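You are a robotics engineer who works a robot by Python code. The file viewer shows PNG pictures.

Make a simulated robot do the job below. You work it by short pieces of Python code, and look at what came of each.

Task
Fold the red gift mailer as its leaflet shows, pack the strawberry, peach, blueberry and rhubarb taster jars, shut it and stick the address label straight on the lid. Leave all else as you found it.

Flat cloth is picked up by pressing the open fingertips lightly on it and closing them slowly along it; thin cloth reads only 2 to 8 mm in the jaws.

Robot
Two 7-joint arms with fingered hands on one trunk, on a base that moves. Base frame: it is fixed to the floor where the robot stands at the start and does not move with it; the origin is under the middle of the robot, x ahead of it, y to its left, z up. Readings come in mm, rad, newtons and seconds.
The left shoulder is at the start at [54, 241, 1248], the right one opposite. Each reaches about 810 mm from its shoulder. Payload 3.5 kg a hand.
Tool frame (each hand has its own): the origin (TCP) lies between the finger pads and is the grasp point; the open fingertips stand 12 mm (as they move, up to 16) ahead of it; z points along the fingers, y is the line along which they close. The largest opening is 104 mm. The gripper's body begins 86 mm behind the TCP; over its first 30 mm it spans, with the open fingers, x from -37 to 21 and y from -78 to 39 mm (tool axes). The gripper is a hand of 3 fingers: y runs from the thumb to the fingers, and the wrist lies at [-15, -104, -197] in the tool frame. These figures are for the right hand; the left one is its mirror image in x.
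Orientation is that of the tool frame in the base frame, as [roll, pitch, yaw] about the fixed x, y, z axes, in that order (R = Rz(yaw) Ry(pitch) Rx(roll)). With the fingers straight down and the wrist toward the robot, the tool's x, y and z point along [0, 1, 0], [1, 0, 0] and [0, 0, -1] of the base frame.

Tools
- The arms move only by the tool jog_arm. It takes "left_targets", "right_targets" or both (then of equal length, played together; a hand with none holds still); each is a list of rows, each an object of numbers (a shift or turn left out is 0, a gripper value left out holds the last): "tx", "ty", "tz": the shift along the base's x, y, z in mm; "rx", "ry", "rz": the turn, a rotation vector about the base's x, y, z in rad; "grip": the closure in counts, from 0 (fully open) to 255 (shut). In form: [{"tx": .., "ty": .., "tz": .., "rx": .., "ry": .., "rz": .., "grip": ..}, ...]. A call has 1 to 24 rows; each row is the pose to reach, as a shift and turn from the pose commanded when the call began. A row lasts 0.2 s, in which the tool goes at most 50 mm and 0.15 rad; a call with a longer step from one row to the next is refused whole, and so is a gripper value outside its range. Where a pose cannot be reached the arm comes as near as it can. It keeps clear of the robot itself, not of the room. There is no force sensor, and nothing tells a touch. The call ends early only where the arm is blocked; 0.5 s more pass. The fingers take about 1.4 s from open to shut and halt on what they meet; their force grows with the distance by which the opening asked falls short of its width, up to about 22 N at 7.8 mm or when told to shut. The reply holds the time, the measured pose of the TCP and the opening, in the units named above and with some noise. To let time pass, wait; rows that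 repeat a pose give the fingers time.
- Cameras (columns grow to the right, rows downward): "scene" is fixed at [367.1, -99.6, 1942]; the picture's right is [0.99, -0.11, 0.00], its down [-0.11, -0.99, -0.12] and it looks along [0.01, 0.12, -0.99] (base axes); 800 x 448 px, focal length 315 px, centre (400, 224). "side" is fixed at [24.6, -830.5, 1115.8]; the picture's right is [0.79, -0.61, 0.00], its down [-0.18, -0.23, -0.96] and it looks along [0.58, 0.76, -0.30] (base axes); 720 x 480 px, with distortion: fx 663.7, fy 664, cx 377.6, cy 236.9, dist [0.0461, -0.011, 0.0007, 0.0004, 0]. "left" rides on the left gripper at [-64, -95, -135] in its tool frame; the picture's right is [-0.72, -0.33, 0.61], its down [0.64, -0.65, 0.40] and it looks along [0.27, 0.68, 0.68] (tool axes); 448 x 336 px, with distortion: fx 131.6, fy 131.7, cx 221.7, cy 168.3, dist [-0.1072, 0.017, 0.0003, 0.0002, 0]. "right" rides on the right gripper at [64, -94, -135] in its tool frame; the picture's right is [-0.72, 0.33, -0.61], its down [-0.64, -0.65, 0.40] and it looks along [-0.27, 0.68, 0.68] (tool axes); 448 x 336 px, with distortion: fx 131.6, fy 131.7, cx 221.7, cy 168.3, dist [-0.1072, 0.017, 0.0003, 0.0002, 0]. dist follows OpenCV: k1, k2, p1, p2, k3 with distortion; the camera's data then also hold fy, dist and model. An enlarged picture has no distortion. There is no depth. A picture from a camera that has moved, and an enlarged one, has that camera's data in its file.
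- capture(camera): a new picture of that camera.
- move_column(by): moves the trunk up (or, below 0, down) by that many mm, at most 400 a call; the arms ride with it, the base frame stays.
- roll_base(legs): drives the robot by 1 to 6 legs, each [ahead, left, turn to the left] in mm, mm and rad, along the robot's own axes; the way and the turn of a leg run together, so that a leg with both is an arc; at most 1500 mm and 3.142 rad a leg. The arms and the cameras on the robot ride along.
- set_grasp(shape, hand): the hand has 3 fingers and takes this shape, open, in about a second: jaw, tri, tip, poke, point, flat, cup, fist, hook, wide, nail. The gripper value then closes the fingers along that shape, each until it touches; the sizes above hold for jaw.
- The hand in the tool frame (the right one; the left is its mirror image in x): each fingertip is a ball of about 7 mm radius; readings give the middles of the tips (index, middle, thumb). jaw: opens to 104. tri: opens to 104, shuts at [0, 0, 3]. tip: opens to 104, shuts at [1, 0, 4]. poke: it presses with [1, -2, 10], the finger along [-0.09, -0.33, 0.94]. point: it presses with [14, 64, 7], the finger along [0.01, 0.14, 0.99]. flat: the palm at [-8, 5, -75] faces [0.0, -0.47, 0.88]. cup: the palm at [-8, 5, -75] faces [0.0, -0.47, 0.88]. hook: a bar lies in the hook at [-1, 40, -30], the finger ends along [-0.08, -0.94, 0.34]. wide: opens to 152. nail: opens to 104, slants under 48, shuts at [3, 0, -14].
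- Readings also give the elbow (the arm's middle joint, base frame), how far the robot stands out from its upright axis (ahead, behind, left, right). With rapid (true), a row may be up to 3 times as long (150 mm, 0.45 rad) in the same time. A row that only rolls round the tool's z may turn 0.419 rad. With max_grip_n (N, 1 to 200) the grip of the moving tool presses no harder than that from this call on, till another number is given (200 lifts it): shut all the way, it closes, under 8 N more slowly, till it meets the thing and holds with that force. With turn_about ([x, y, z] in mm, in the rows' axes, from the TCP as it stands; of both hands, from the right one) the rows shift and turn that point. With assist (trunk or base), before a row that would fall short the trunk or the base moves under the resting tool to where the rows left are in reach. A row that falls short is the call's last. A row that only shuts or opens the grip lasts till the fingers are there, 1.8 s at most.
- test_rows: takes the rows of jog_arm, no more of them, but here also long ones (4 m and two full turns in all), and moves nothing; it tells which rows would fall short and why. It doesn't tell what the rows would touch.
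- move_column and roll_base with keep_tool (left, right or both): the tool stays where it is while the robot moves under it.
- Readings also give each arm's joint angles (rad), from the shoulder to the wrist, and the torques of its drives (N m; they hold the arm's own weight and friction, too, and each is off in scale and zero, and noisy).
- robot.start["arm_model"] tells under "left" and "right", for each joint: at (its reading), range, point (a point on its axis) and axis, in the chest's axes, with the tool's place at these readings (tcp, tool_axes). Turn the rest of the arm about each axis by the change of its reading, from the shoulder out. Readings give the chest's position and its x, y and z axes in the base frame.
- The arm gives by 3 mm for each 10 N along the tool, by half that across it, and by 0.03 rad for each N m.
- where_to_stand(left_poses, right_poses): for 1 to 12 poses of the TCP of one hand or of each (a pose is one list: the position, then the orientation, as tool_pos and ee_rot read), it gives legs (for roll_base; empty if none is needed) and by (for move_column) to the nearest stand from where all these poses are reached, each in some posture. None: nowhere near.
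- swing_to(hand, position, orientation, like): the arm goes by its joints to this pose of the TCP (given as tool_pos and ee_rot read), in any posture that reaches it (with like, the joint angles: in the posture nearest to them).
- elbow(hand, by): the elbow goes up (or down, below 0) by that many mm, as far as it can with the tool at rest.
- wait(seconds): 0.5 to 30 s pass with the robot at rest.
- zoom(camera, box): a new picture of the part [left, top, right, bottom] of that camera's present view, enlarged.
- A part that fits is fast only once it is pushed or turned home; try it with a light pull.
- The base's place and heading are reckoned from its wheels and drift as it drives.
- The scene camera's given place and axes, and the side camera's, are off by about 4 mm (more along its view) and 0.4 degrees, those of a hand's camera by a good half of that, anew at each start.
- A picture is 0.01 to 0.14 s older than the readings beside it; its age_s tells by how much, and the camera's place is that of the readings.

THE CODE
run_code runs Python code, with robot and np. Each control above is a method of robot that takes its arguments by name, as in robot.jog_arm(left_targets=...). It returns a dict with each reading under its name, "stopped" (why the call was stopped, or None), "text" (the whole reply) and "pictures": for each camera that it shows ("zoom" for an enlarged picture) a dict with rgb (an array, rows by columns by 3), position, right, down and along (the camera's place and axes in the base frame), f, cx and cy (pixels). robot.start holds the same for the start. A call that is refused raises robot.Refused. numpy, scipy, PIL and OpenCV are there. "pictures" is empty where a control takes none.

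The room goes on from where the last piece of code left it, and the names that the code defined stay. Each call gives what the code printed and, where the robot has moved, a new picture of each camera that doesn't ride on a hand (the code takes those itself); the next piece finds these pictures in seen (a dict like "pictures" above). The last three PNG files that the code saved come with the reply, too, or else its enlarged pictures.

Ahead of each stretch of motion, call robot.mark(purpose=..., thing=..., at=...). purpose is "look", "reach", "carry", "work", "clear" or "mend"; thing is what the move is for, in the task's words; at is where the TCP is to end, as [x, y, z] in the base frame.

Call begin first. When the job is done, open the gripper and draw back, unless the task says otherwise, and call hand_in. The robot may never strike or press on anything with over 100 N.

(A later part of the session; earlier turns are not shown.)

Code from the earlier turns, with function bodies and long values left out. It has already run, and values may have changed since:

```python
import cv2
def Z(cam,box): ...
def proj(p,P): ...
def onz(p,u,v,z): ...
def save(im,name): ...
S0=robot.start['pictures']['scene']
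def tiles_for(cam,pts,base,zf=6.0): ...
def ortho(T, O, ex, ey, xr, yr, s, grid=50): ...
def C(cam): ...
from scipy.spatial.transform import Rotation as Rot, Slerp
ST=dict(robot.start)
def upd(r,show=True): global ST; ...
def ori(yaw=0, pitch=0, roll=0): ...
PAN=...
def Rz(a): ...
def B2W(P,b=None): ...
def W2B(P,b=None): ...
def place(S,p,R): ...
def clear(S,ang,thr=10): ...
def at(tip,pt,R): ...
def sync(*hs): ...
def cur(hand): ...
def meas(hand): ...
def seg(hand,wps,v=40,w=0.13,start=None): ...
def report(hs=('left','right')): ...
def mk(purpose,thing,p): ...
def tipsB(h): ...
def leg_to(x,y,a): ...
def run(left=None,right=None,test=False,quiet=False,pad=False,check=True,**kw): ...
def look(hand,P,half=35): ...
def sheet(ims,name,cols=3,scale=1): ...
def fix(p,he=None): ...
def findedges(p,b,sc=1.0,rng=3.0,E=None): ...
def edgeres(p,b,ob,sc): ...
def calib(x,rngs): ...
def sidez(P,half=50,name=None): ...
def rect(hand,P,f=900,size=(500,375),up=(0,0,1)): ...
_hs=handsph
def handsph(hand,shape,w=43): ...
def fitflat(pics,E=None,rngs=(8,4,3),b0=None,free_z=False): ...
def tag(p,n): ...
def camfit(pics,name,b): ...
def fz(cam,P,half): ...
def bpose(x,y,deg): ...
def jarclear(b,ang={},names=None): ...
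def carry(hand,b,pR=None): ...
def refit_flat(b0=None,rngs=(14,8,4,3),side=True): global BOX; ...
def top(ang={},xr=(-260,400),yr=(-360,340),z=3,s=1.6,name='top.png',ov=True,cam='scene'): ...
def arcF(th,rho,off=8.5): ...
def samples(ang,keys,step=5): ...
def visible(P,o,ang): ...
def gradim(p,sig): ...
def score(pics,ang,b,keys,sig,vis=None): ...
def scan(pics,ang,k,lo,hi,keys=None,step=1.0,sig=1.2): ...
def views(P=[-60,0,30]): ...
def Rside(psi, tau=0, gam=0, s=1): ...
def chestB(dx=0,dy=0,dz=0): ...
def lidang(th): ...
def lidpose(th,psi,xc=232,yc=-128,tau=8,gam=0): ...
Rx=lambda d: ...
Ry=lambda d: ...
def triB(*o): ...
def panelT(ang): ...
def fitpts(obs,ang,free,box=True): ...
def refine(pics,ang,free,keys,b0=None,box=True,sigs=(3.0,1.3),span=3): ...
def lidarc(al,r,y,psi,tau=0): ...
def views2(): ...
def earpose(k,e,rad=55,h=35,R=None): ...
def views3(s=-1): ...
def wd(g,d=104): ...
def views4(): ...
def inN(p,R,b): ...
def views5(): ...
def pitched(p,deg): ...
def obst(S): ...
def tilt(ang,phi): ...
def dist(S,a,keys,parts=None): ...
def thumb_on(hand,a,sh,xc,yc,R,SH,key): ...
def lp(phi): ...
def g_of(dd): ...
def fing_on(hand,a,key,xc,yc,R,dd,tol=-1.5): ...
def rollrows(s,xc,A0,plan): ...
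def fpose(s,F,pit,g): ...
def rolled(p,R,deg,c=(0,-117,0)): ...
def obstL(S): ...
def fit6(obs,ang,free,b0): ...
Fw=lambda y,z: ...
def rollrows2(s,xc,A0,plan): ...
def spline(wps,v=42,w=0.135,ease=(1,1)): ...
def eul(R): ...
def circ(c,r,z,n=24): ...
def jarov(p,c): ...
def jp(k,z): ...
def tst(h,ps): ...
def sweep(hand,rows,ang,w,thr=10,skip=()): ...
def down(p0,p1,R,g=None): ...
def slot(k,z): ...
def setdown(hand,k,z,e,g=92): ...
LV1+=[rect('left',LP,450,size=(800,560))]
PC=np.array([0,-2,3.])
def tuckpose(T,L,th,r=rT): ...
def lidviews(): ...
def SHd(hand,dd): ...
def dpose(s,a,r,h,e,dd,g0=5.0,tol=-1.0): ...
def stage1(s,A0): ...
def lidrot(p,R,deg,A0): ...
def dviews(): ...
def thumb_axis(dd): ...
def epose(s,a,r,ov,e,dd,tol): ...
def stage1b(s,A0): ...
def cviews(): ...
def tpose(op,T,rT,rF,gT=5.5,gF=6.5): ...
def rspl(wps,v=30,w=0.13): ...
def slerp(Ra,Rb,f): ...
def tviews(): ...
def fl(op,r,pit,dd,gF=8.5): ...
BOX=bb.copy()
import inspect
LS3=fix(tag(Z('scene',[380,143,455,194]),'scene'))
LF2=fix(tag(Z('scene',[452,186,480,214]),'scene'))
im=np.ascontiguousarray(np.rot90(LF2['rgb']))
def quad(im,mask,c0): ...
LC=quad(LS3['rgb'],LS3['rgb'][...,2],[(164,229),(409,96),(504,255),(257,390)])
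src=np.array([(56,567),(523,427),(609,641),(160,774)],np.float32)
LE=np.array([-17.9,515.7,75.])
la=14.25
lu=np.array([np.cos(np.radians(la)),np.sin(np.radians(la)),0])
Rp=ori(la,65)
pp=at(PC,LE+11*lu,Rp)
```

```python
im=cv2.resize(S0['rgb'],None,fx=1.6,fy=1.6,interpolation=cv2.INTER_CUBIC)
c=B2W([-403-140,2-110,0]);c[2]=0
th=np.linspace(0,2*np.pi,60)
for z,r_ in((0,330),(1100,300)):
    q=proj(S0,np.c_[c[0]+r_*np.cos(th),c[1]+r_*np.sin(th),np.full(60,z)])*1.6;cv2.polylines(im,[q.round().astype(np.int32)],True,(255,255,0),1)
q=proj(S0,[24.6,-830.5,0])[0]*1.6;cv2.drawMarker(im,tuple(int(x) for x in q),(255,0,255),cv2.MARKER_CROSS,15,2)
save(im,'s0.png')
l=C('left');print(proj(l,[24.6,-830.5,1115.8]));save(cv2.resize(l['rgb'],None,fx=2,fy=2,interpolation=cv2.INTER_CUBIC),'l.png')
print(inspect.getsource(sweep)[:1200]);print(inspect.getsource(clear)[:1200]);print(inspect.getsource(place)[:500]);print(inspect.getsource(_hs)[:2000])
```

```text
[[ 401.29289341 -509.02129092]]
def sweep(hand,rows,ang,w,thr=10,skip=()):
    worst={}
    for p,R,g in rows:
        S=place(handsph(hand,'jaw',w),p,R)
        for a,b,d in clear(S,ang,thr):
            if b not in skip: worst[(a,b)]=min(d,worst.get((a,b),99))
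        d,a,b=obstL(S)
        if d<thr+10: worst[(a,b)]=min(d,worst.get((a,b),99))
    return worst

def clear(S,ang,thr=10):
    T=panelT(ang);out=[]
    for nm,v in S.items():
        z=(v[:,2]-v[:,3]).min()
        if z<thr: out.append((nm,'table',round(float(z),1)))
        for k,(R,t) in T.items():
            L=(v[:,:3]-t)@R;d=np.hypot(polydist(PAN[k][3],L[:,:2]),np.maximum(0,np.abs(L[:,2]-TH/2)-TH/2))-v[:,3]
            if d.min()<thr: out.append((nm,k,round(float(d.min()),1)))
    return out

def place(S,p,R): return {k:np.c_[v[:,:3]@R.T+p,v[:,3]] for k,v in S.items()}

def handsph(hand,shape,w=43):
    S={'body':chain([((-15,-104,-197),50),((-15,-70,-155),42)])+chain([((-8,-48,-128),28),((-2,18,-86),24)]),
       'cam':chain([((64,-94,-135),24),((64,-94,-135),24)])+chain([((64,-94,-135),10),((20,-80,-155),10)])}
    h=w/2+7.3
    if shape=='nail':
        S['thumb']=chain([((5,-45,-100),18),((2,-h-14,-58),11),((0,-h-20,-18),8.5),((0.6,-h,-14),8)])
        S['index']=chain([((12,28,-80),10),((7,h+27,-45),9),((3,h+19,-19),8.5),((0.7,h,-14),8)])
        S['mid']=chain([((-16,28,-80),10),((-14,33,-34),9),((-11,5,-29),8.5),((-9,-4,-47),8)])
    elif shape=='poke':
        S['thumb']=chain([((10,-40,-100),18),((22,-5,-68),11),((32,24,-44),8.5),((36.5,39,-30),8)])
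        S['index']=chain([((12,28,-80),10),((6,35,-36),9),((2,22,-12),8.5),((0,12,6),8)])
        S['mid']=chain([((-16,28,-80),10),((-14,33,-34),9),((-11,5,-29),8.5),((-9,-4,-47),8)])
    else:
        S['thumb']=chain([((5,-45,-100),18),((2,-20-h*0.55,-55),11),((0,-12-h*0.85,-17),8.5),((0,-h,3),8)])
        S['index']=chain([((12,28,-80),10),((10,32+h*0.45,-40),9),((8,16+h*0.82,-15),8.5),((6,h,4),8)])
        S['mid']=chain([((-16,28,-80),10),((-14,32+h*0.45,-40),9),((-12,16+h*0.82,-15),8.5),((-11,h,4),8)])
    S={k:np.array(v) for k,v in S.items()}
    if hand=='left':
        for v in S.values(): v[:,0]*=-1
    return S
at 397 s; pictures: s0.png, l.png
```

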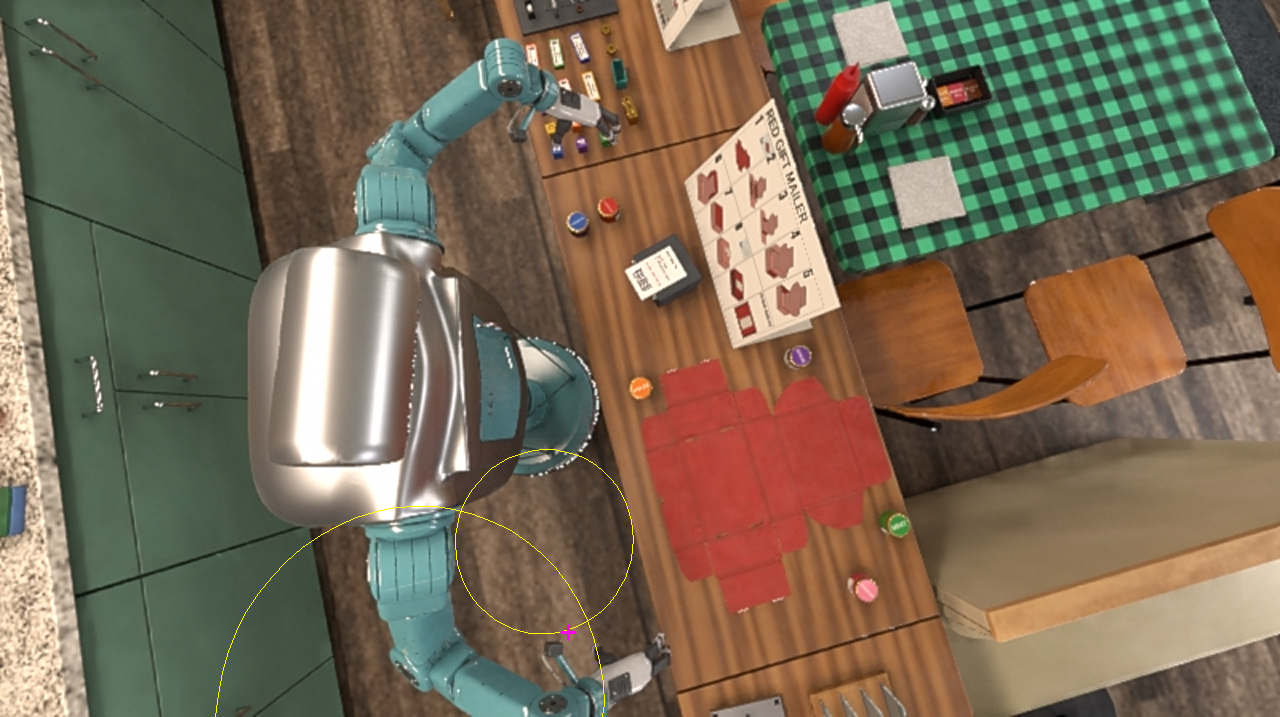

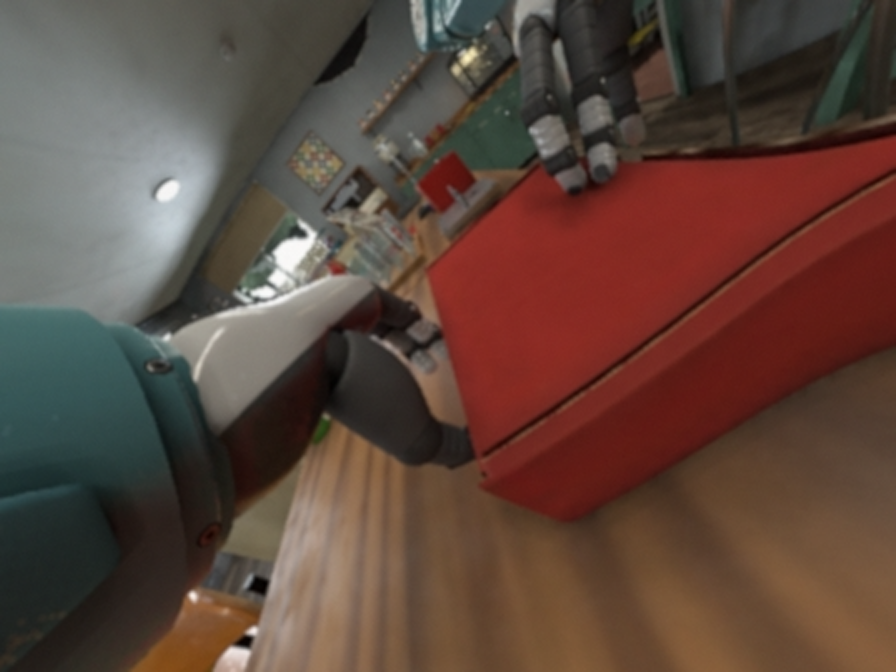

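```python
pl,Rl=cur('left');pr,Rr=cur('right');print(pl,eul(Rl),pr,eul(Rr))
pre=pp-45*lu+[0,0,4]
Lr=spline([(pl,(-89,15),120),(pl+[6,22,45],(-84,17),120),((45,245,145),(-42,38),160),((-62,440,120),(4,58),160),(pre,(la,65),160)],v=44)
Rr_=seg('right',[(pr+[0,0,12],Rr,27,6),(pr+[-4,-6,40],Rr,27,14)])
CL={}
for p,R,g in Lr:
    S=place(SHd('left',60),p,R)
    for nm,v in S.items():
        # box and dispenser clearances
        d=np.linalg.norm(np.maximum(0,np.abs(v[:,:3]-[0,1.5,39])-[79,116,39]),axis=1)-v[:,3];CL[nm,'box']=min(CL.get((nm,'box'),999),d.min())
        q=(v[:,:3]-LE)@Rz(np.radians(la));d=np.linalg.norm(np.maximum(0,np.abs(q-[80,0,-37])-[80,58,38]),axis=1)-v[:,3];CL[nm,'disp']=min(CL.get((nm,'disp'),999),d.min())
        CL[nm,'tab']=min(CL.get((nm,'tab'),999),(v[:,2]-v[:,3]).min())
print({k:round(v) for k,v in CL.items()},len(Lr))
if run(left=Lr,right=Rr_,pad=True,test=True) and min(CL.values())>2:
    mk('reach','address label',pre);run(left=Lr,right=Rr_,pad=True)
    V1=rect('left',LE+8*lu,f=900,size=(700,500));LS4=fz('scene',LE+20*lu,45);SD=fz('side',np.array([0,0,60.]),130)
    sheet([V1,LS4,SD],'a.png',2)
```

```text
[99.99190409 42.09083825 49.32207381] [-88.27696586  14.9999974   -0.00000003] [-89.56828788 -31.55575268  68.0731317 ] [40.09533148 16.00000171 -0.00000215]
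{('body', 'box'): 59, ('body', 'disp'): 97, ('body', 'tab'): 21, ('cam', 'box'): 87, ('cam', 'disp'): 174, ('cam', 'tab'): 30, ('thumb', 'box'): 13, ('thumb', 'disp'): 38, ('thumb', 'tab'): 46, ('index', 'box'): 11, ('index', 'disp'): 29, ('index', 'tab'): 66, ('mid', 'box'): 29, ('mid', 'disp'): 29, ('mid', 'tab'): 66} 17
every row is in reach

t 401.2
left tcp [-52.9 508.4  83.1] err [-0.3  1.5  1. ] [-0.2 -0.2 -0.1] w 39.0 tips [[-6.8, 25.7, 4.1], [10.9, 27.6, 4.3], [0.5, -27.2, 2.9]] tq [1.07, 3.15, 0.98, 6.12, 0.79, 0.36, -0.01]
right tcp [-95.5 -36.2 109.3] err [-2.   1.3  1.2] [-0.1 -0.   0.1] w 93.5 tips [[6.4, 54.2, 3.6], [-11.2, 53.6, 4.9], [-0.3, -55.6, 3.1]] tq [6.88, 1.7, 3.48, 3.89, -0.5, 0.29, 0.09]
at 401 s; pictures: scene, side, a.png
```

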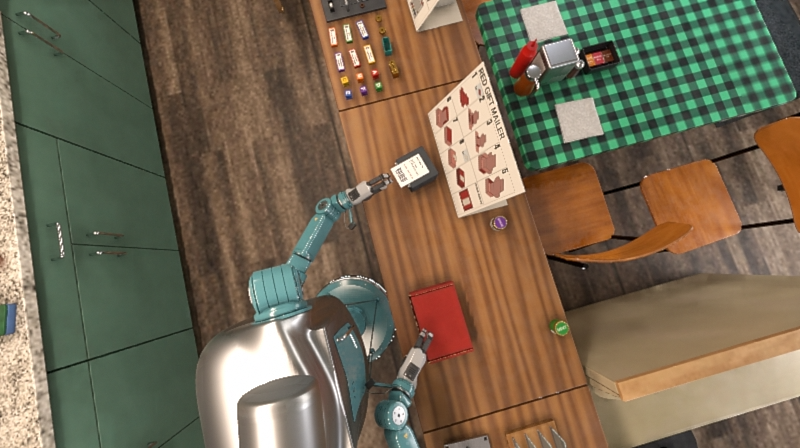

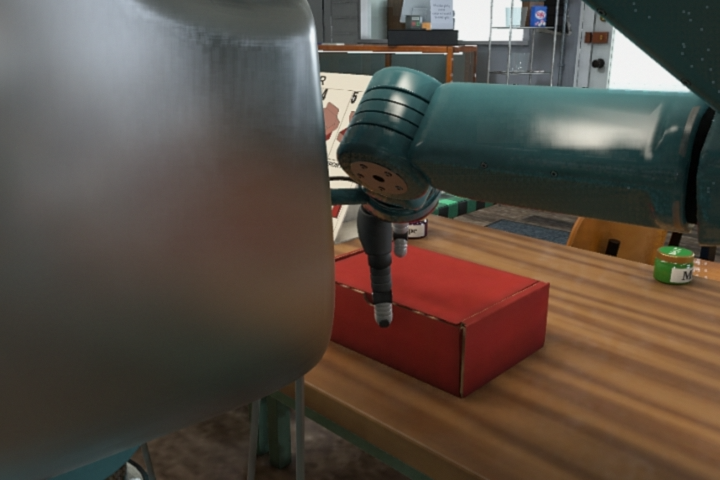

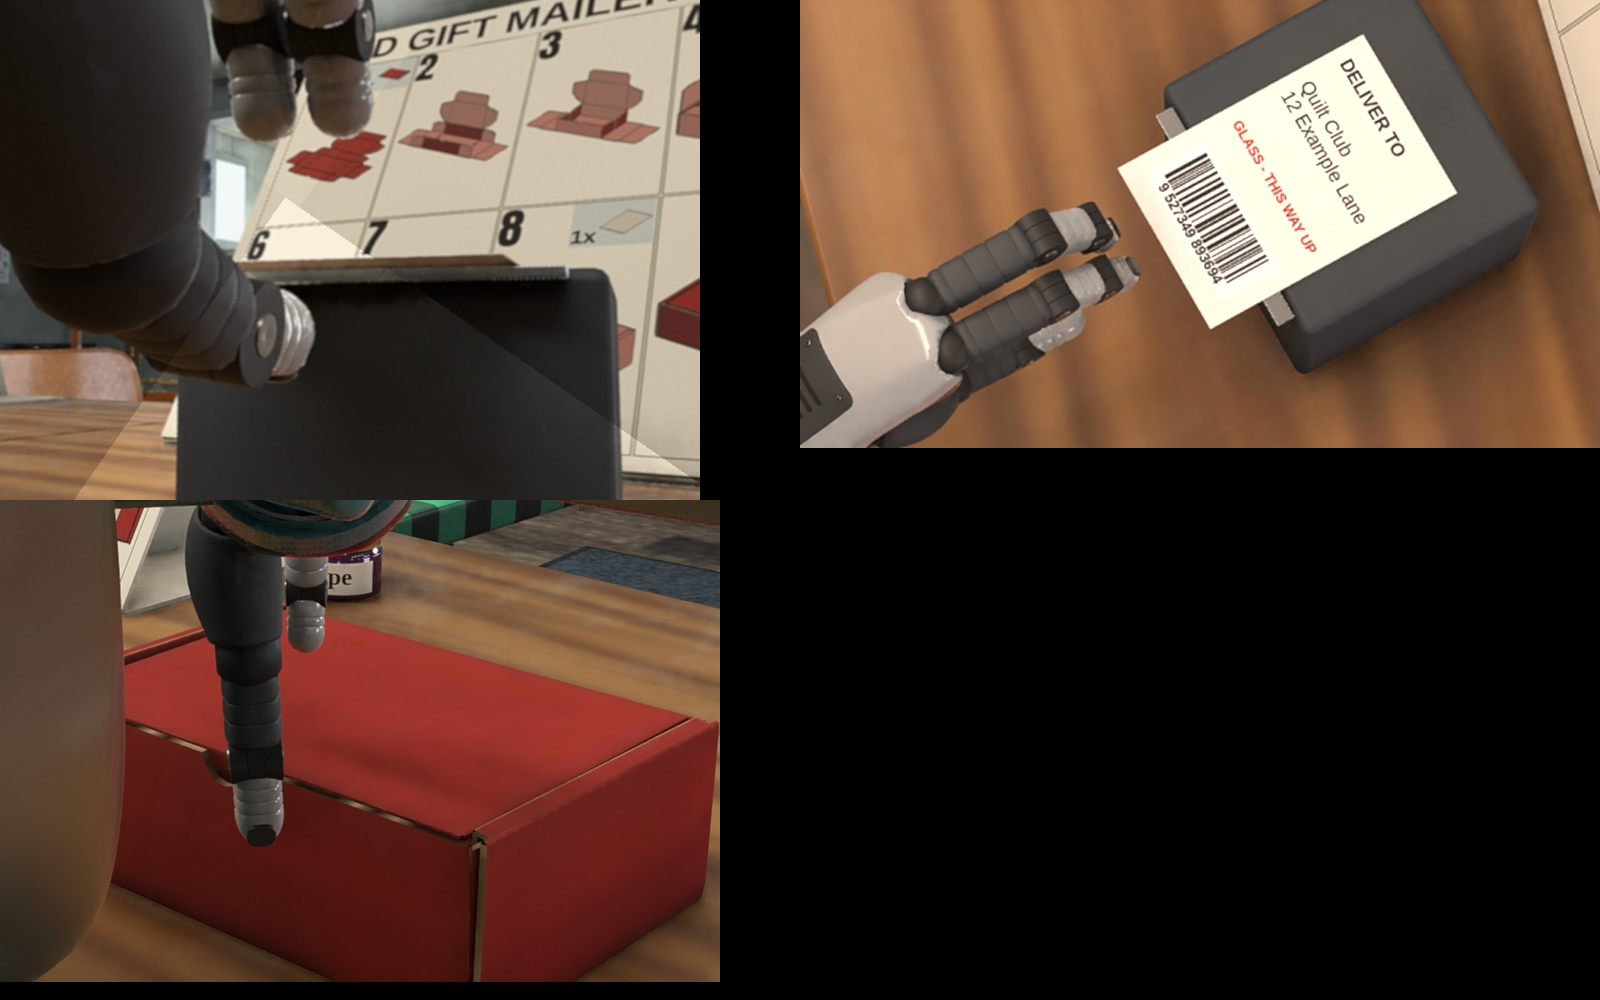

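```python
V2=rect('left',LE+[10,-35,0],f=2200,size=(800,400));save(V2['rgb'],'a.png')
print('near-right',triB((LS3,*LC[3]),(V1,502,255)))
print('plate R',triB((LS3,327,387),(V1,569,268)))
print(tipsB('left').round(1))
im=LS4['rgb'].copy()
for P in tipsB('left'):
    q=proj(LS4,B2W(P))[0];cv2.circle(im,(int(q[0]),int(q[1])),int(7*LS4['f']/1100),(0,255,0),1)
im2=V1['rgb'].copy()
for P in tipsB('left'):
    q=proj(V1,B2W(P))[0];cv2.circle(im2,(int(q[0]),int(q[1])),int(7*900/185),(0,255,0),1)
sheet([im,im2],'b.png',2)
```

```text
near-right (array([ -7.8, 480.1,  72.2]), array([0.4, 0.4]))
plate R (array([ 20.2, 474.3,  71. ]), array([0.5, 0.5]))
[[-37.2 505.5 104.7]
 [-40.6 522.9 106.2]
 [-61.6 506.6  57.2]]
at 401 s; pictures: a.png, b.png
```

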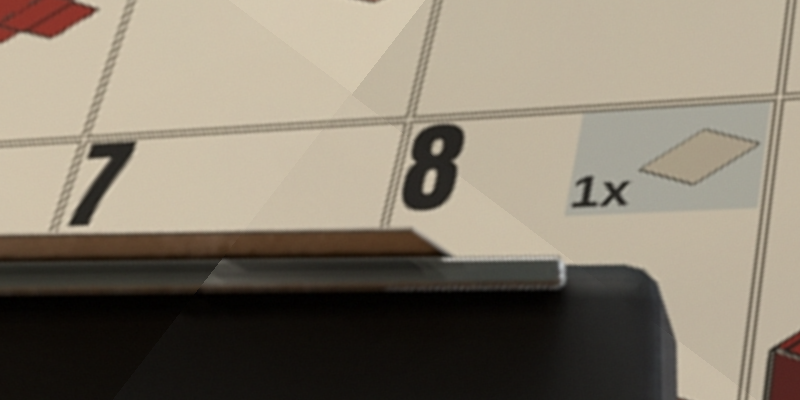

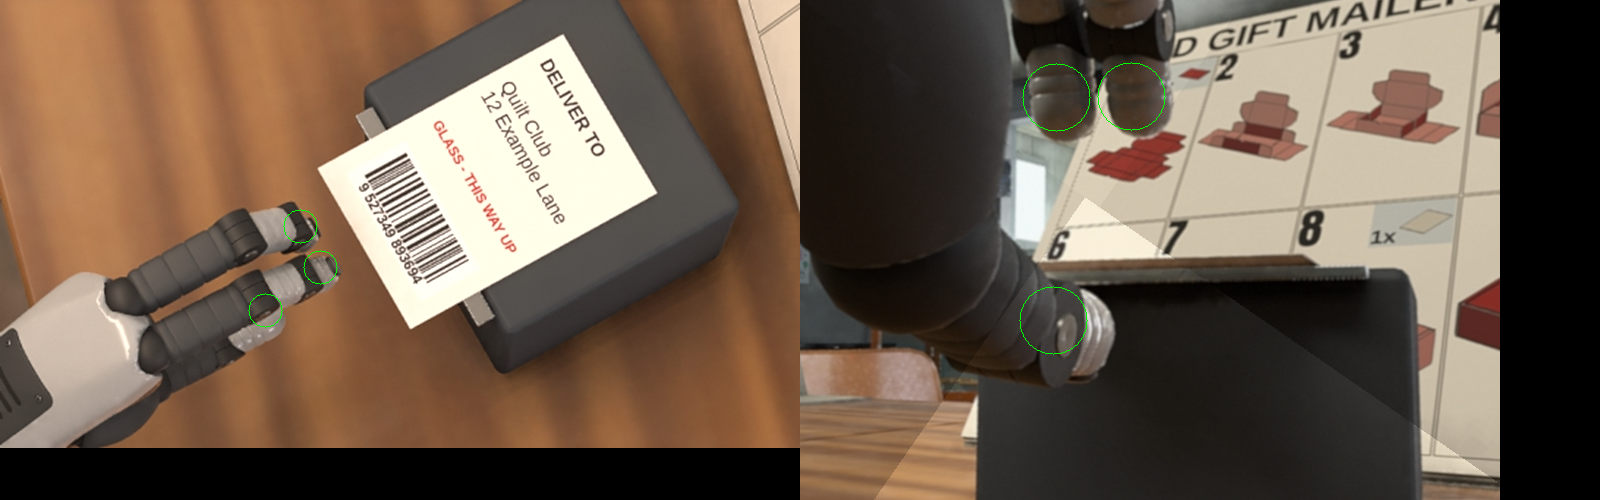

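```python
LE=np.array([-17.5,517.5,72.]);pp=at(PC,LE+13.5*lu,Rp)+[0.3,-1.5,-0.5]
p0,R0=cur('left')
rows=seg('left',[(p0+(pp-p0)*0.55,Rp,160,25),(p0+(pp-p0)*0.88,Rp,160,16),(pp,Rp,160,8)])
mk('reach','address label',pp);run(left=rows,max_grip_n=14)
run(left=[(pp,Rp,255)])
print(tipsB('left').round(1))
V1=rect('left',LE+20*lu,f=1100,size=(700,450));LS4=fz('scene',LE+30*lu,45)
sheet([V1,LS4],'a.png',2)
```

```text
t 402.5
left tcp [ -5.3 519.6  74.5] err [ 0.7  0.7 -0.1] [-0.2  0.   0. ] w 39.0 tips [[-6.8, 25.7, 4.1], [10.9, 27.6, 4.3], [0.5, -27.2, 2.9]] tq [2.99, 3.83, 0.74, 5.77, 0.79, 0.42, 0.02]
t 404.7
left tcp [ -5.7 519.3  74.9] err [0.2 0.4 0.3] [-0.2 -0.  -0. ] w 0.5 tips [[-6.4, 6.8, 5.2], [10.3, 8.0, 4.2], [0.2, -8.3, 3.4]] tq [3.03, 3.51, 0.9, 5.38, 0.74, 0.43, -0.01]
[[  3.2 514.9  78.8]
 [ -1.3 531.   80.3]
 [ -6.2 519.3  65.9]]
at 405 s; pictures: scene, side, a.png
```

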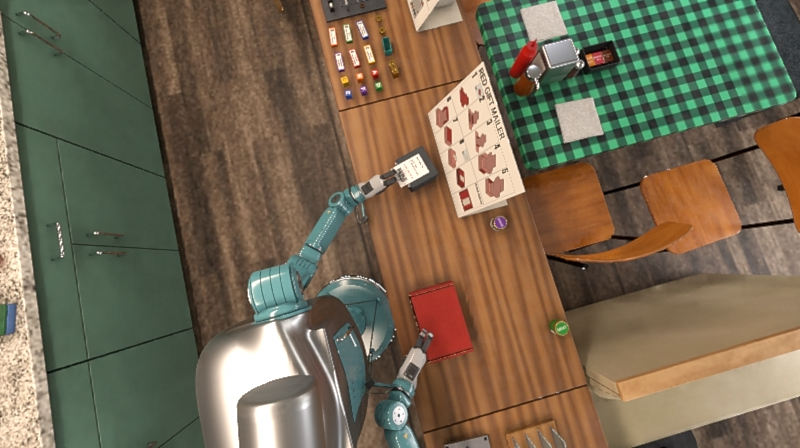

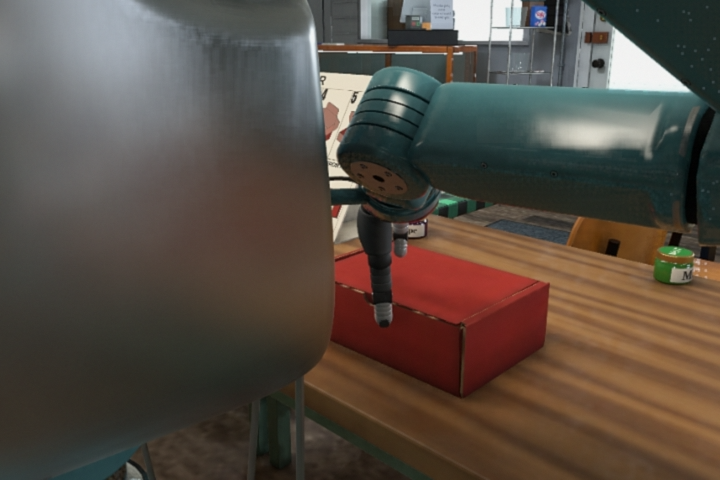

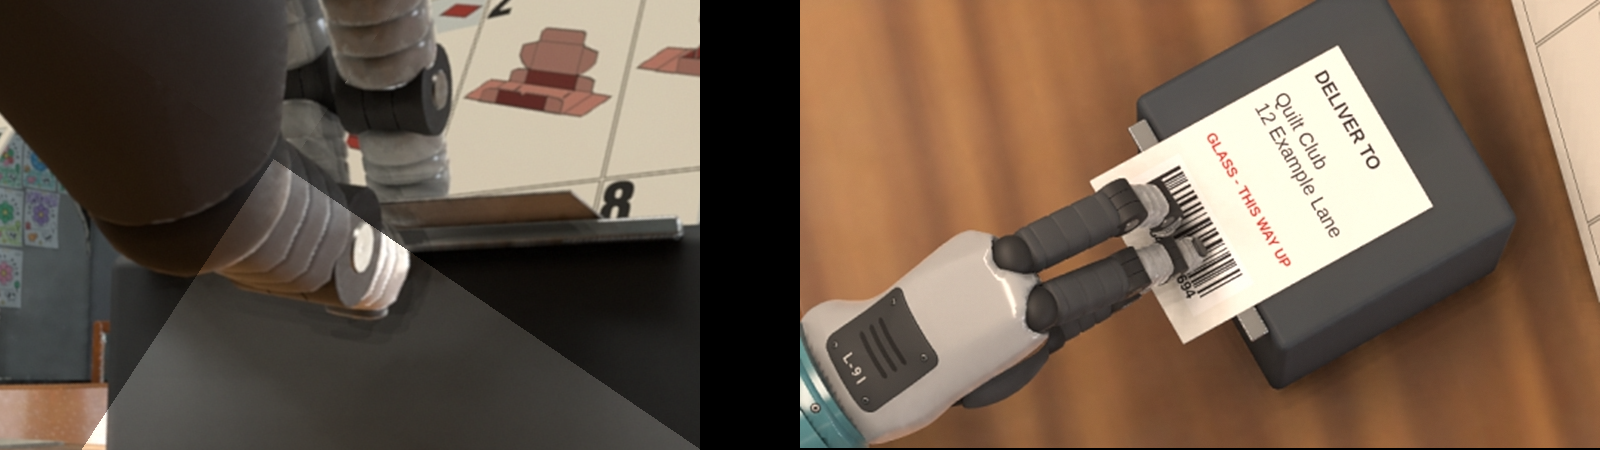

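```python
p1=pp+[0,0,26]+5.5*lu
mk('work','address label',p1);run(left=seg('left',[(p1,Rp,255,5.5)]))
V1=rect('left',LE+45*lu+[0,0,10],f=900,size=(700,450));LS4=fz('scene',LE+30*lu,45)
sheet([V1,LS4],'a.png',2)
```

```text
t 406.1
left tcp [ -0.2 520.  101.4] err [ 0.4 -0.2  0.8] [-0.2 -0.  -0.2] w 0.6 tips [[-7.0, 5.5, 4.0], [10.9, 7.9, 2.9], [-0.6, -4.6, 1.7]] tq [2.02, 3.44, 0.74, 5.55, 0.6, 0.3, 0.04]
at 406 s; pictures: scene, side, a.png
```

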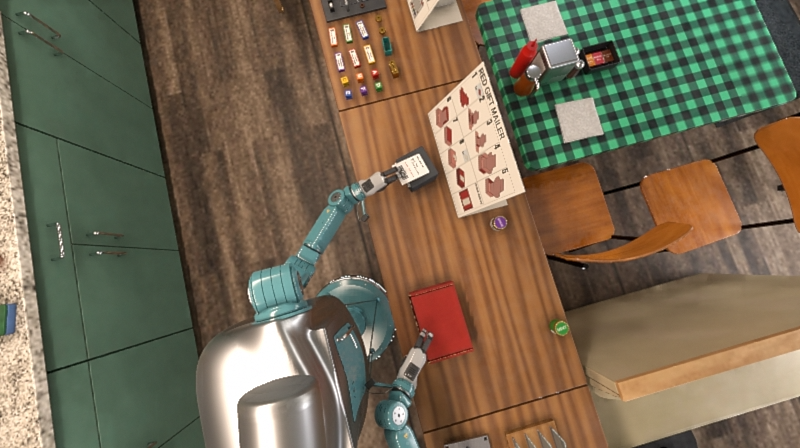

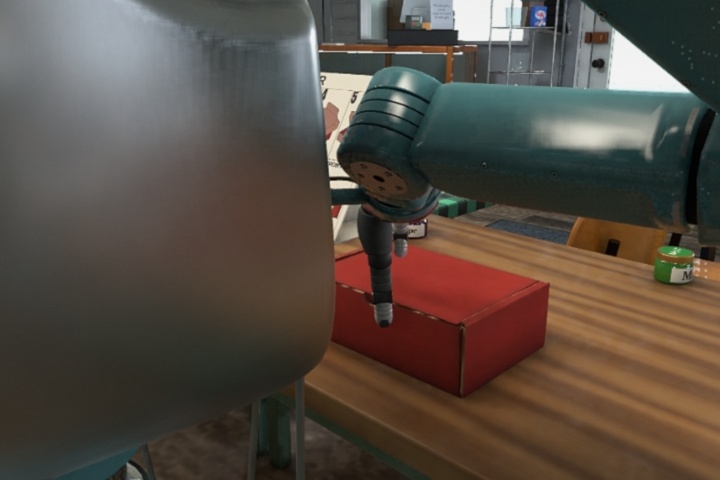

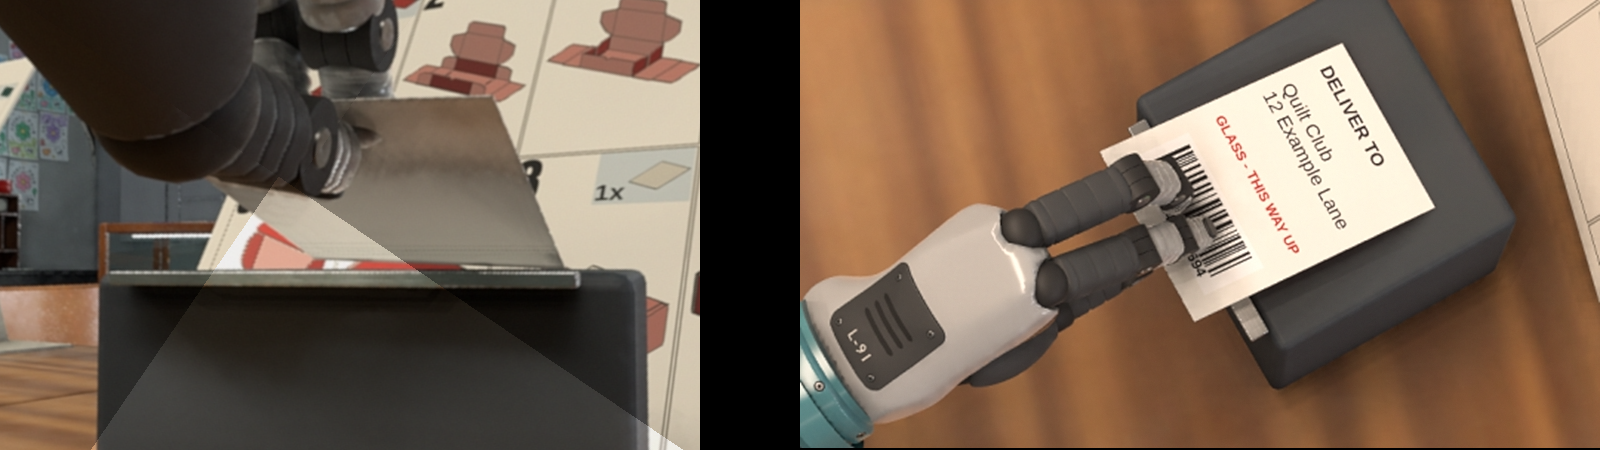

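```python
print('stand corner',W2B(onz(fix(tag(S0,'scene')),735/1.6,347/1.6,BOX[2])))
p0,R0=cur('left')
Lr=spline([(p0,(la,65),255),(p0+[3,-2,24],(la,66),255),((8,470,155),(11,68),255),((30,300,168),(3,70),255)],v=32)
print(len(Lr));mk('carry','address label',Lr[-1][0]);run(left=Lr)
def lviews(name='a.png'):
    p,R=meas('left');c=p+R@[0,0,45]
    V=rect('left',c,f=750,size=(700,450));Sx=fz('scene',c,45);sheet([V,Sx],name,2);return V,Sx
V1,LS4=lviews()
```

```text
stand corner [176.32962996 333.41397273  -0.        ]
10
t 408.6
left tcp [ 31.5 300.5 169.7] err [1.5 0.5 1.7] [-0.1  0.2 -0. ] w 0.5 tips [[-7.0, 5.5, 4.0], [10.9, 7.9, 2.9], [-0.6, -4.6, 1.7]] tq [2.26, 0.62, 0.36, 6.12, 0.28, 0.65, 0.04]
at 409 s; pictures: scene, side, a.png
```

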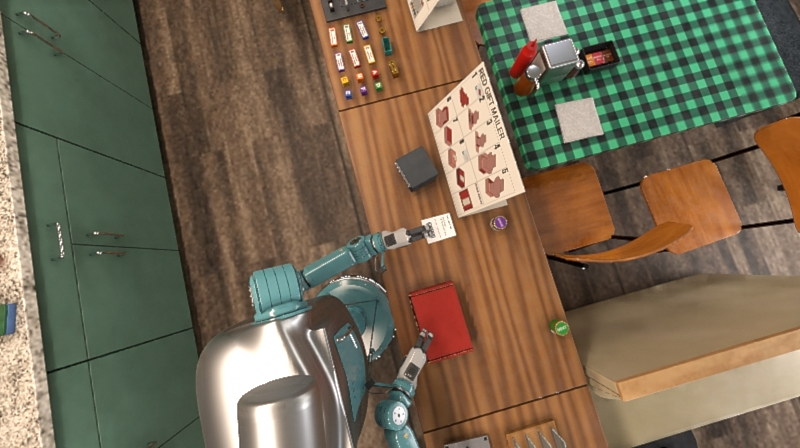

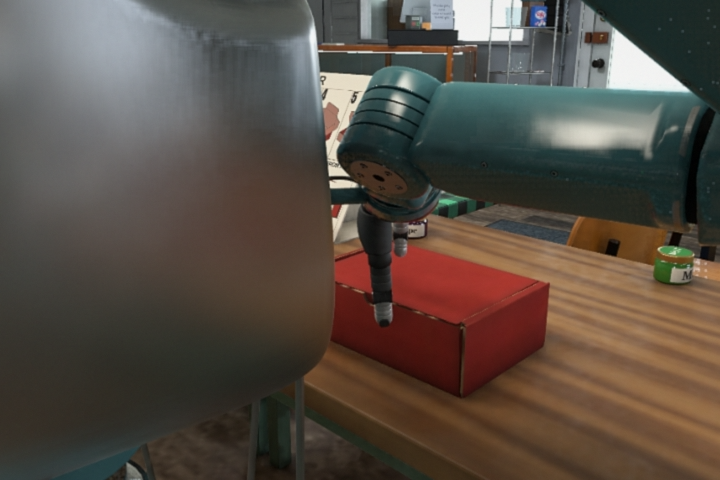

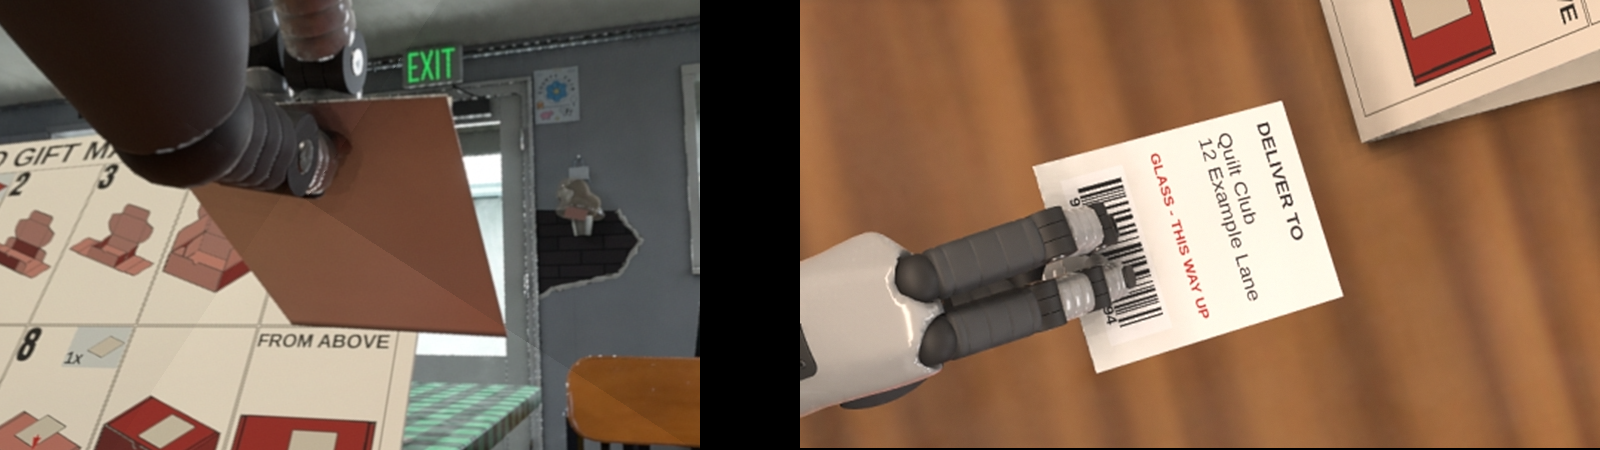

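```python
LCs=quad(LS4['rgb'],LS4['rgb'][...,2],[(233,166),(482,101),(543,296),(296,373)]);print(LCs)
p,R=meas('left');Pc={}
for nm,i,uv in(('FL',1,(292,323)),('FR',2,(505,336)),('NR',3,(450,96))):
    X,e=triB((LS4,*LCs[i]),(V1,*uv));Pc[nm]=X;print(nm,X,e,'tool',((X-p)@R).round(1))
print('width',np.linalg.norm(Pc['FL']-Pc['FR']),'len',np.linalg.norm(Pc['NR']-Pc['FR']))
d=Pc['FR']-Pc['NR'];print('heading',np.degrees(np.arctan2(d[1],d[0])),'slope',np.degrees(np.arctan2(d[2],np.hypot(d[0],d[1]))))
d=Pc['FL']-Pc['FR'];print('far edge',np.degrees(np.arctan2(d[1],d[0]))-90,'roll',np.degrees(np.arctan2(d[2],np.hypot(d[0],d[1]))))
print(eul(R))
V3=rect('left',(Pc['FR']+Pc['NR'])/2,f=1500,size=(800,700));save(V3['rgb'],'b.png')
```

```text
[[231.33142 166.24423]
 [481.38605  99.97233]
 [543.081   295.8529 ]
 [296.27963 372.9582 ]]
FL [119.7 342.8 125.6] [0.1 0.1] tool [ 37.7 -10.1 100. ]
FR [121.9 267.2 121.7] [0.4 0.4] tool [-37.9 -14.4  99.7]
NR [ 20.9 260.8 173. ] [0.4 0.4] tool [-39.1  -1.3 -13. ]
width 75.73248972534842 len 113.46210821238955
heading 3.625775987058729 slope -26.880638324552933
far edge 1.6668670815855648 roll 2.951869447715983
[ 2.97927126 69.76292039 -0.05729578]
at 409 s; pictures: b.png
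```

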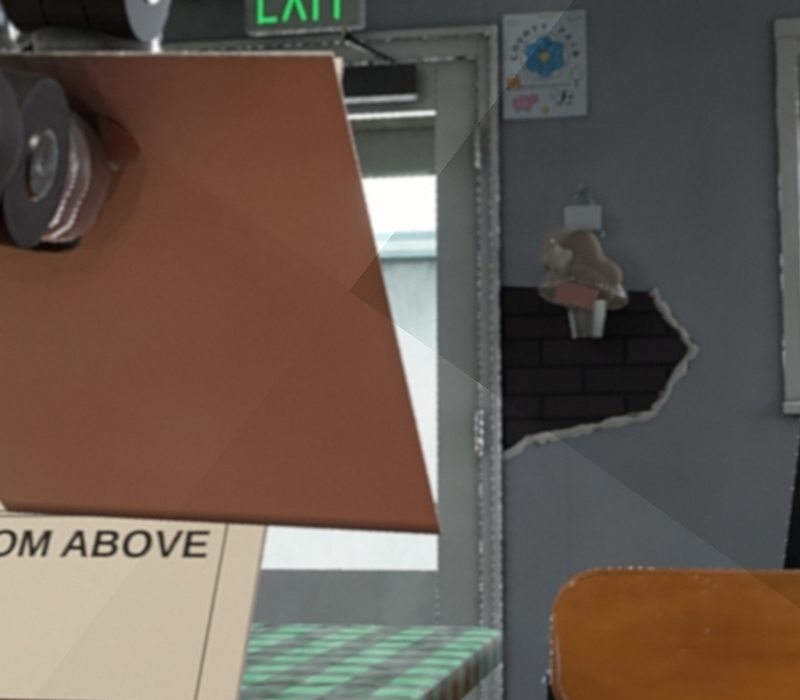

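```python
p,R=meas('left')
Tl={k:(v-p)@R for k,v in Pc.items()}
u_=Tl['FR']-Tl['NR'];u_/=np.linalg.norm(u_);v_=Tl['FL']-Tl['FR'];v_-=u_*(u_@v_);v_/=np.linalg.norm(v_)
LT=np.c_[u_,v_,np.cross(u_,v_)];FE=(Tl['FL']+Tl['FR'])/2;print(LT.round(3),FE)
# box outline from the scene camera, now unobstructed
SB=fz('scene',np.array([0,0,77.]),55);save(SB['rgb'],'a.png')
def lay(s,yaw,far):
    Rl=Rz(np.radians(yaw))@Rot.from_euler('y',s,degrees=True).as_matrix();Rh=Rl@LT.T;return np.array(far,float)-Rh@FE,Rh
for s in (22,15):
    a,b=lay(s,0.85,(57,-18,78));print(s,a,eul(b))
for dx,dy in ((135,110),(140,130),(120,130)):
    d=np.array([dx,dy,0.]);a,b=lay(22,0.85,(57,-18,105));a2,b2=lay(22,0.85,(57,-18,78));a3,_=lay(15,0.85,(57,-18,78))
    print(dx,dy,'L',tst('left',[(a+d,b),(a2+d,b2),(a3+d,b2),(a3+d-[45,0,0],b2),(a3+d+[-60,110,40],ori(-5,60))]))
    print('   R',tst('right',[(np.array([-20,-150,150])+d,ori(60,8)),(np.array([50,-25,120])+d,ori(75,0)),(np.array([50,-25,86])+d,ori(75,0)),(np.array([-45,-25,86])+d,ori(70,0)),(np.array([45,10,86])+d,ori(70,0))]))
```

```text
[[ 0.011  0.998 -0.057]
 [-0.116  0.058  0.992]
 [ 0.993 -0.004  0.116]] [ -0.09246483 -12.22948775  99.83969291]
22 [-36.06333573 -18.19822054 116.16686328] [ 1.51935256 74.64266855 -3.2642143 ]
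15 [-40.0206452  -18.25693271 104.54169532] [ 1.11612584 81.65402505 -3.32143033]
135 110 L every row is in reach left 
   R right hand would fall short: row 3, 5 (row 3: the arm is stretched; short by 21.0 mm and 0.0 rad; the last pose is in reach with the trunk moved by -150.0 mm; with assist the robot looks for a place from which the rows are in reach) right 
140 130 L every row is in reach left 
   R right hand would fall short: row 2, 3, 5 (row 2: the arm is stretched; short by 9.0 mm and 0.017 rad; the last pose is in reach with the trunk moved by -150.0 mm; with assist the robot looks for a place from which the rows are in reach) right 
120 130 L every row is in reach left 
   R right hand would fall short: row 5 (row 5: the arm is stretched; short by 6.0 mm and 0.0 rad; the last pose is in reach with the trunk moved by -100.0 mm; with assist the robot looks for a place from which the rows are in reach) right
at 409 s; pictures: scene, side, a.png
```

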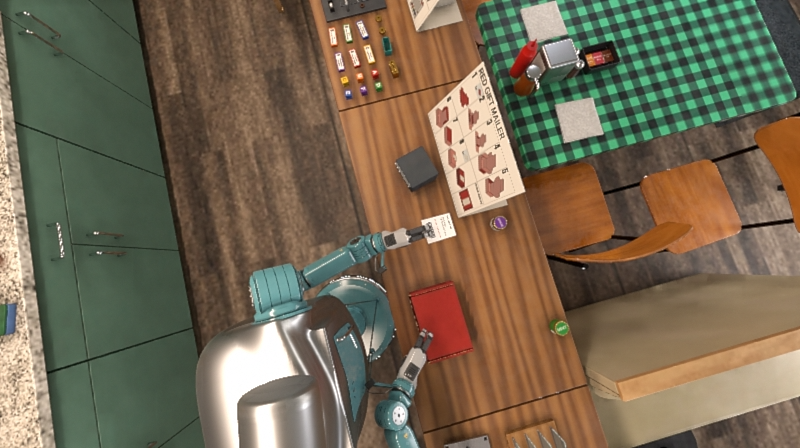

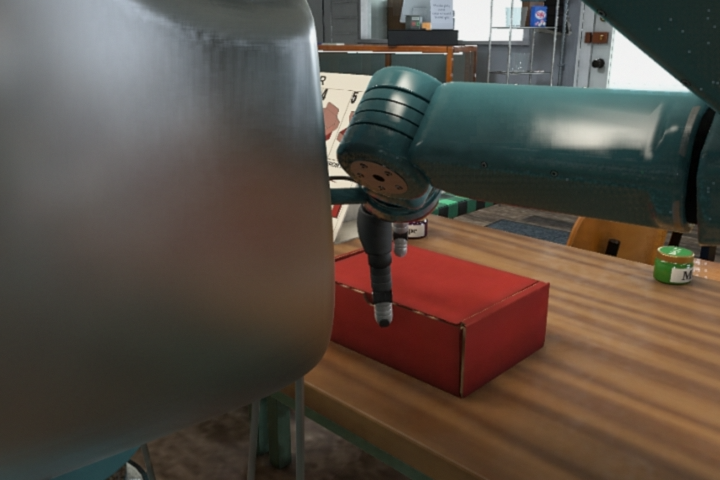

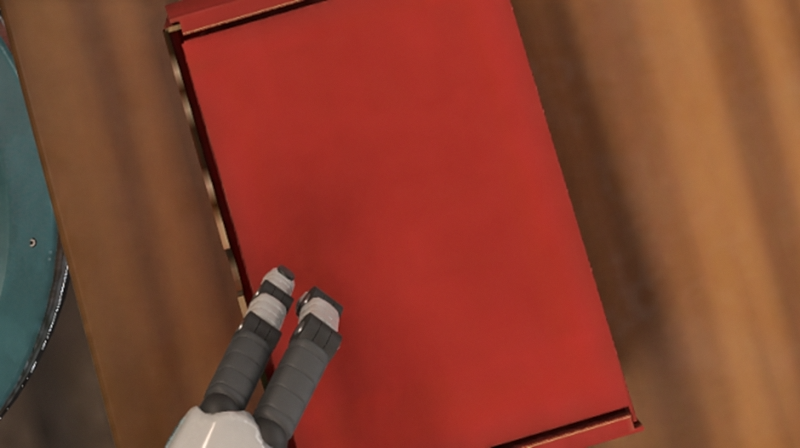

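```python
d=np.array([120,130,0.]);FT=np.array([-2.5,54,4.2]);Rq=ori(58,-6)
print(tst('right',[(at(FT,np.array([-60,-130,160])+d,ori(50,4)),ori(50,4)),(at(FT,np.array([45,-20,125])+d,Rq),Rq),(at(FT,np.array([45,-20,82])+d,Rq),Rq),(at(FT,np.array([45,8,82])+d,Rq),Rq),(at(FT,np.array([-45,8,82])+d,Rq),Rq),(at(FT,np.array([-45,-45,82])+d,Rq),Rq)]))
x0,y0,a0=ST['robot x, y, heading'];w=Rz(BOX[3])[:2,:2]@[-120,-130];leg=leg_to(x0+w[0],y0+w[1],a0);print(leg)
mk('carry','address label',cur('left')[0]-d)
r=robot.roll_base(legs=[leg]);upd(r);sync();print(ST['robot x, y, heading']);report()
V1,LS4=lviews()
```

```text
every row is in reach right 
[-121.65340746490983, -128.45407137252067, 0.0]
t 410.4 stopped None
[-11.1, -507.7, 0.177]
left tcp [-89.3 168.9 170.9] err [0. 0. 0.] [0. 0. 0.] w 0.5 tips [[-7.0, 5.5, 4.0], [10.9, 7.9, 2.9], [-0.6, -4.6, 1.7]] tq [2.58, 0.6, 0.42, 6.03, 0.39, 0.67, -0.03]
right tcp [-215.  -167.3  110.6] err [0. 0. 0.] [0. 0. 0.] w 93.5 tips [[6.4, 54.2, 3.6], [-11.2, 53.6, 4.9], [-0.3, -55.6, 3.1]] tq [6.94, 1.58, 3.38, 4.02, -0.56, 0.31, 0.1]
at 410 s; pictures: scene, side, a.png
```

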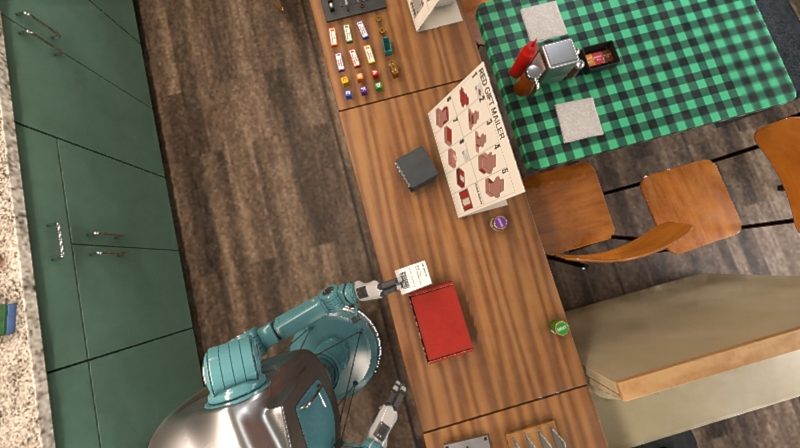

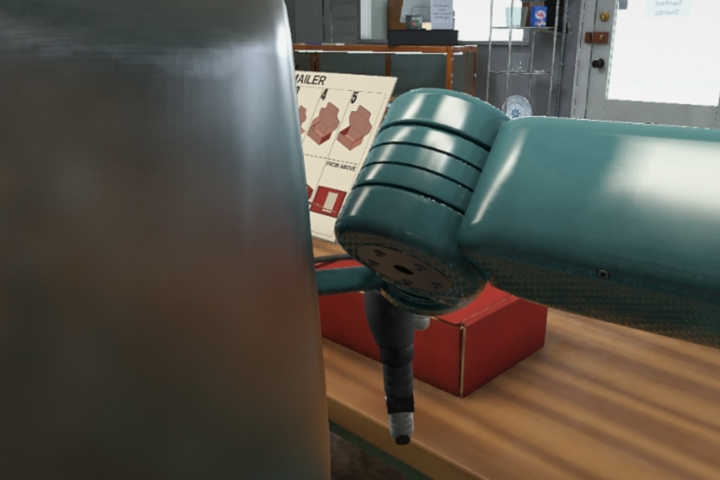

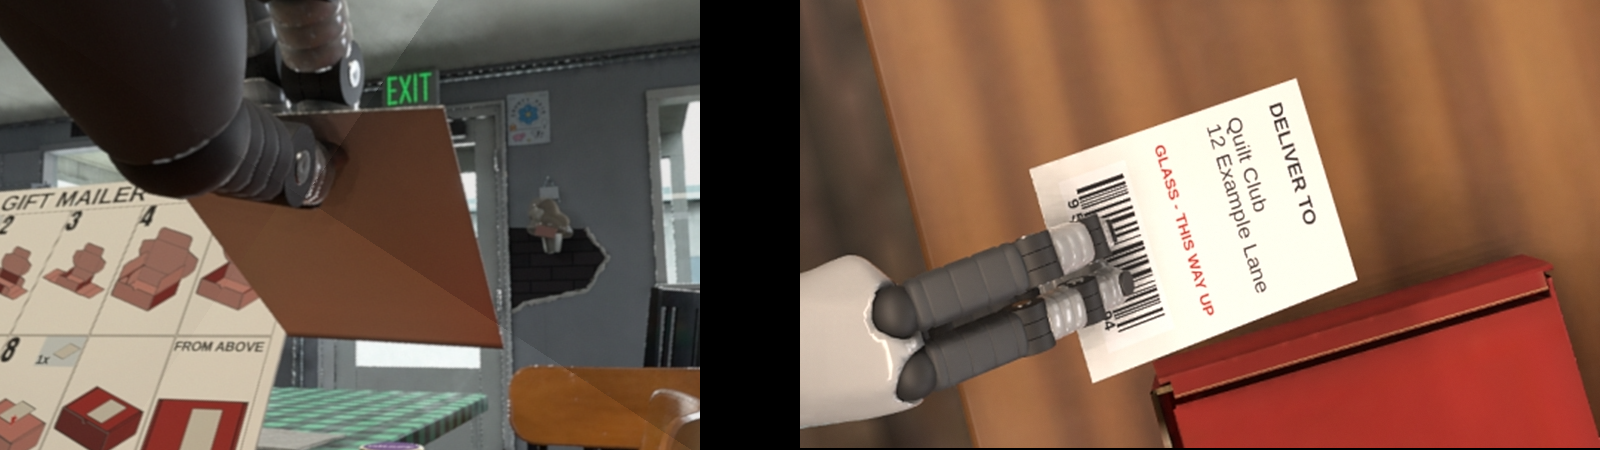

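```python
def orth(xr=(-110,110),yr=(-140,140),z=77,s=4):
    base=fix(tag(S0,'scene'))
    T=[fix(tag(t,'scene')) for t in tiles_for('scene',B2W([[xr[0],yr[0],z],[xr[0],yr[1],z],[xr[1],yr[0],z],[xr[1],yr[1],z]]),base)]
    im=ortho(T,B2W([0,0,z]),Rz(BOX[3])[:,0],Rz(BOX[3])[:,1],xr,yr,s,grid=0)
    return im,(lambda q:np.c_[xr[1]-np.array(q)[:,1]/s,yr[1]-np.array(q)[:,0]/s]),(lambda P:np.c_[(yr[1]-np.array(P)[:,1])*s,(xr[1]-np.array(P)[:,0])*s])
im,px2b,b2px=orth();save(im,'a.png')
redn=im[...,0].astype(float)-1.6*im[...,1]
q=quad(im,redn,b2px([(76,108),(79,-103),(-72,-104.5),(-75,106.5)]));LID=px2b(q);e=np.roll(LID,-1,0)-LID
print(LID.round(1),LID.mean(0),np.linalg.norm(e,axis=1),np.degrees(np.arctan2(e[:,1],e[:,0])))
LCs=quad(LS4['rgb'],LS4['rgb'][...,2],[(230,169),(496,79),(557,280),(292,382)])
p,R=meas('left')
for nm,i in(('FL',1),('FR',2),('NR',3)):
    X=p+R@Tl[nm];print(nm,X.round(1),(W2B(onz(LS4,*LCs[i],BOX[2]+X[2]))-X).round(1))
```

```text
[[  76.5  108.3]
 [  79.6 -102.3]
 [ -71.4 -103.8]
 [ -74.3  106.1]] [2.58778   2.0658283] [210.58751 150.96484 209.90642 150.78784] [ -89.14674    -179.44322      90.80547       0.81524307]
FL [ -0.9 211.  127. ] [0.4 2.5 0. ]
FR [  1.1 135.4 123. ] [ 0.6  1.9 -0. ]
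NR [-100.   129.2  174.1] [ 0.2  2.5 -0. ]
at 410 s; pictures: a.png
```

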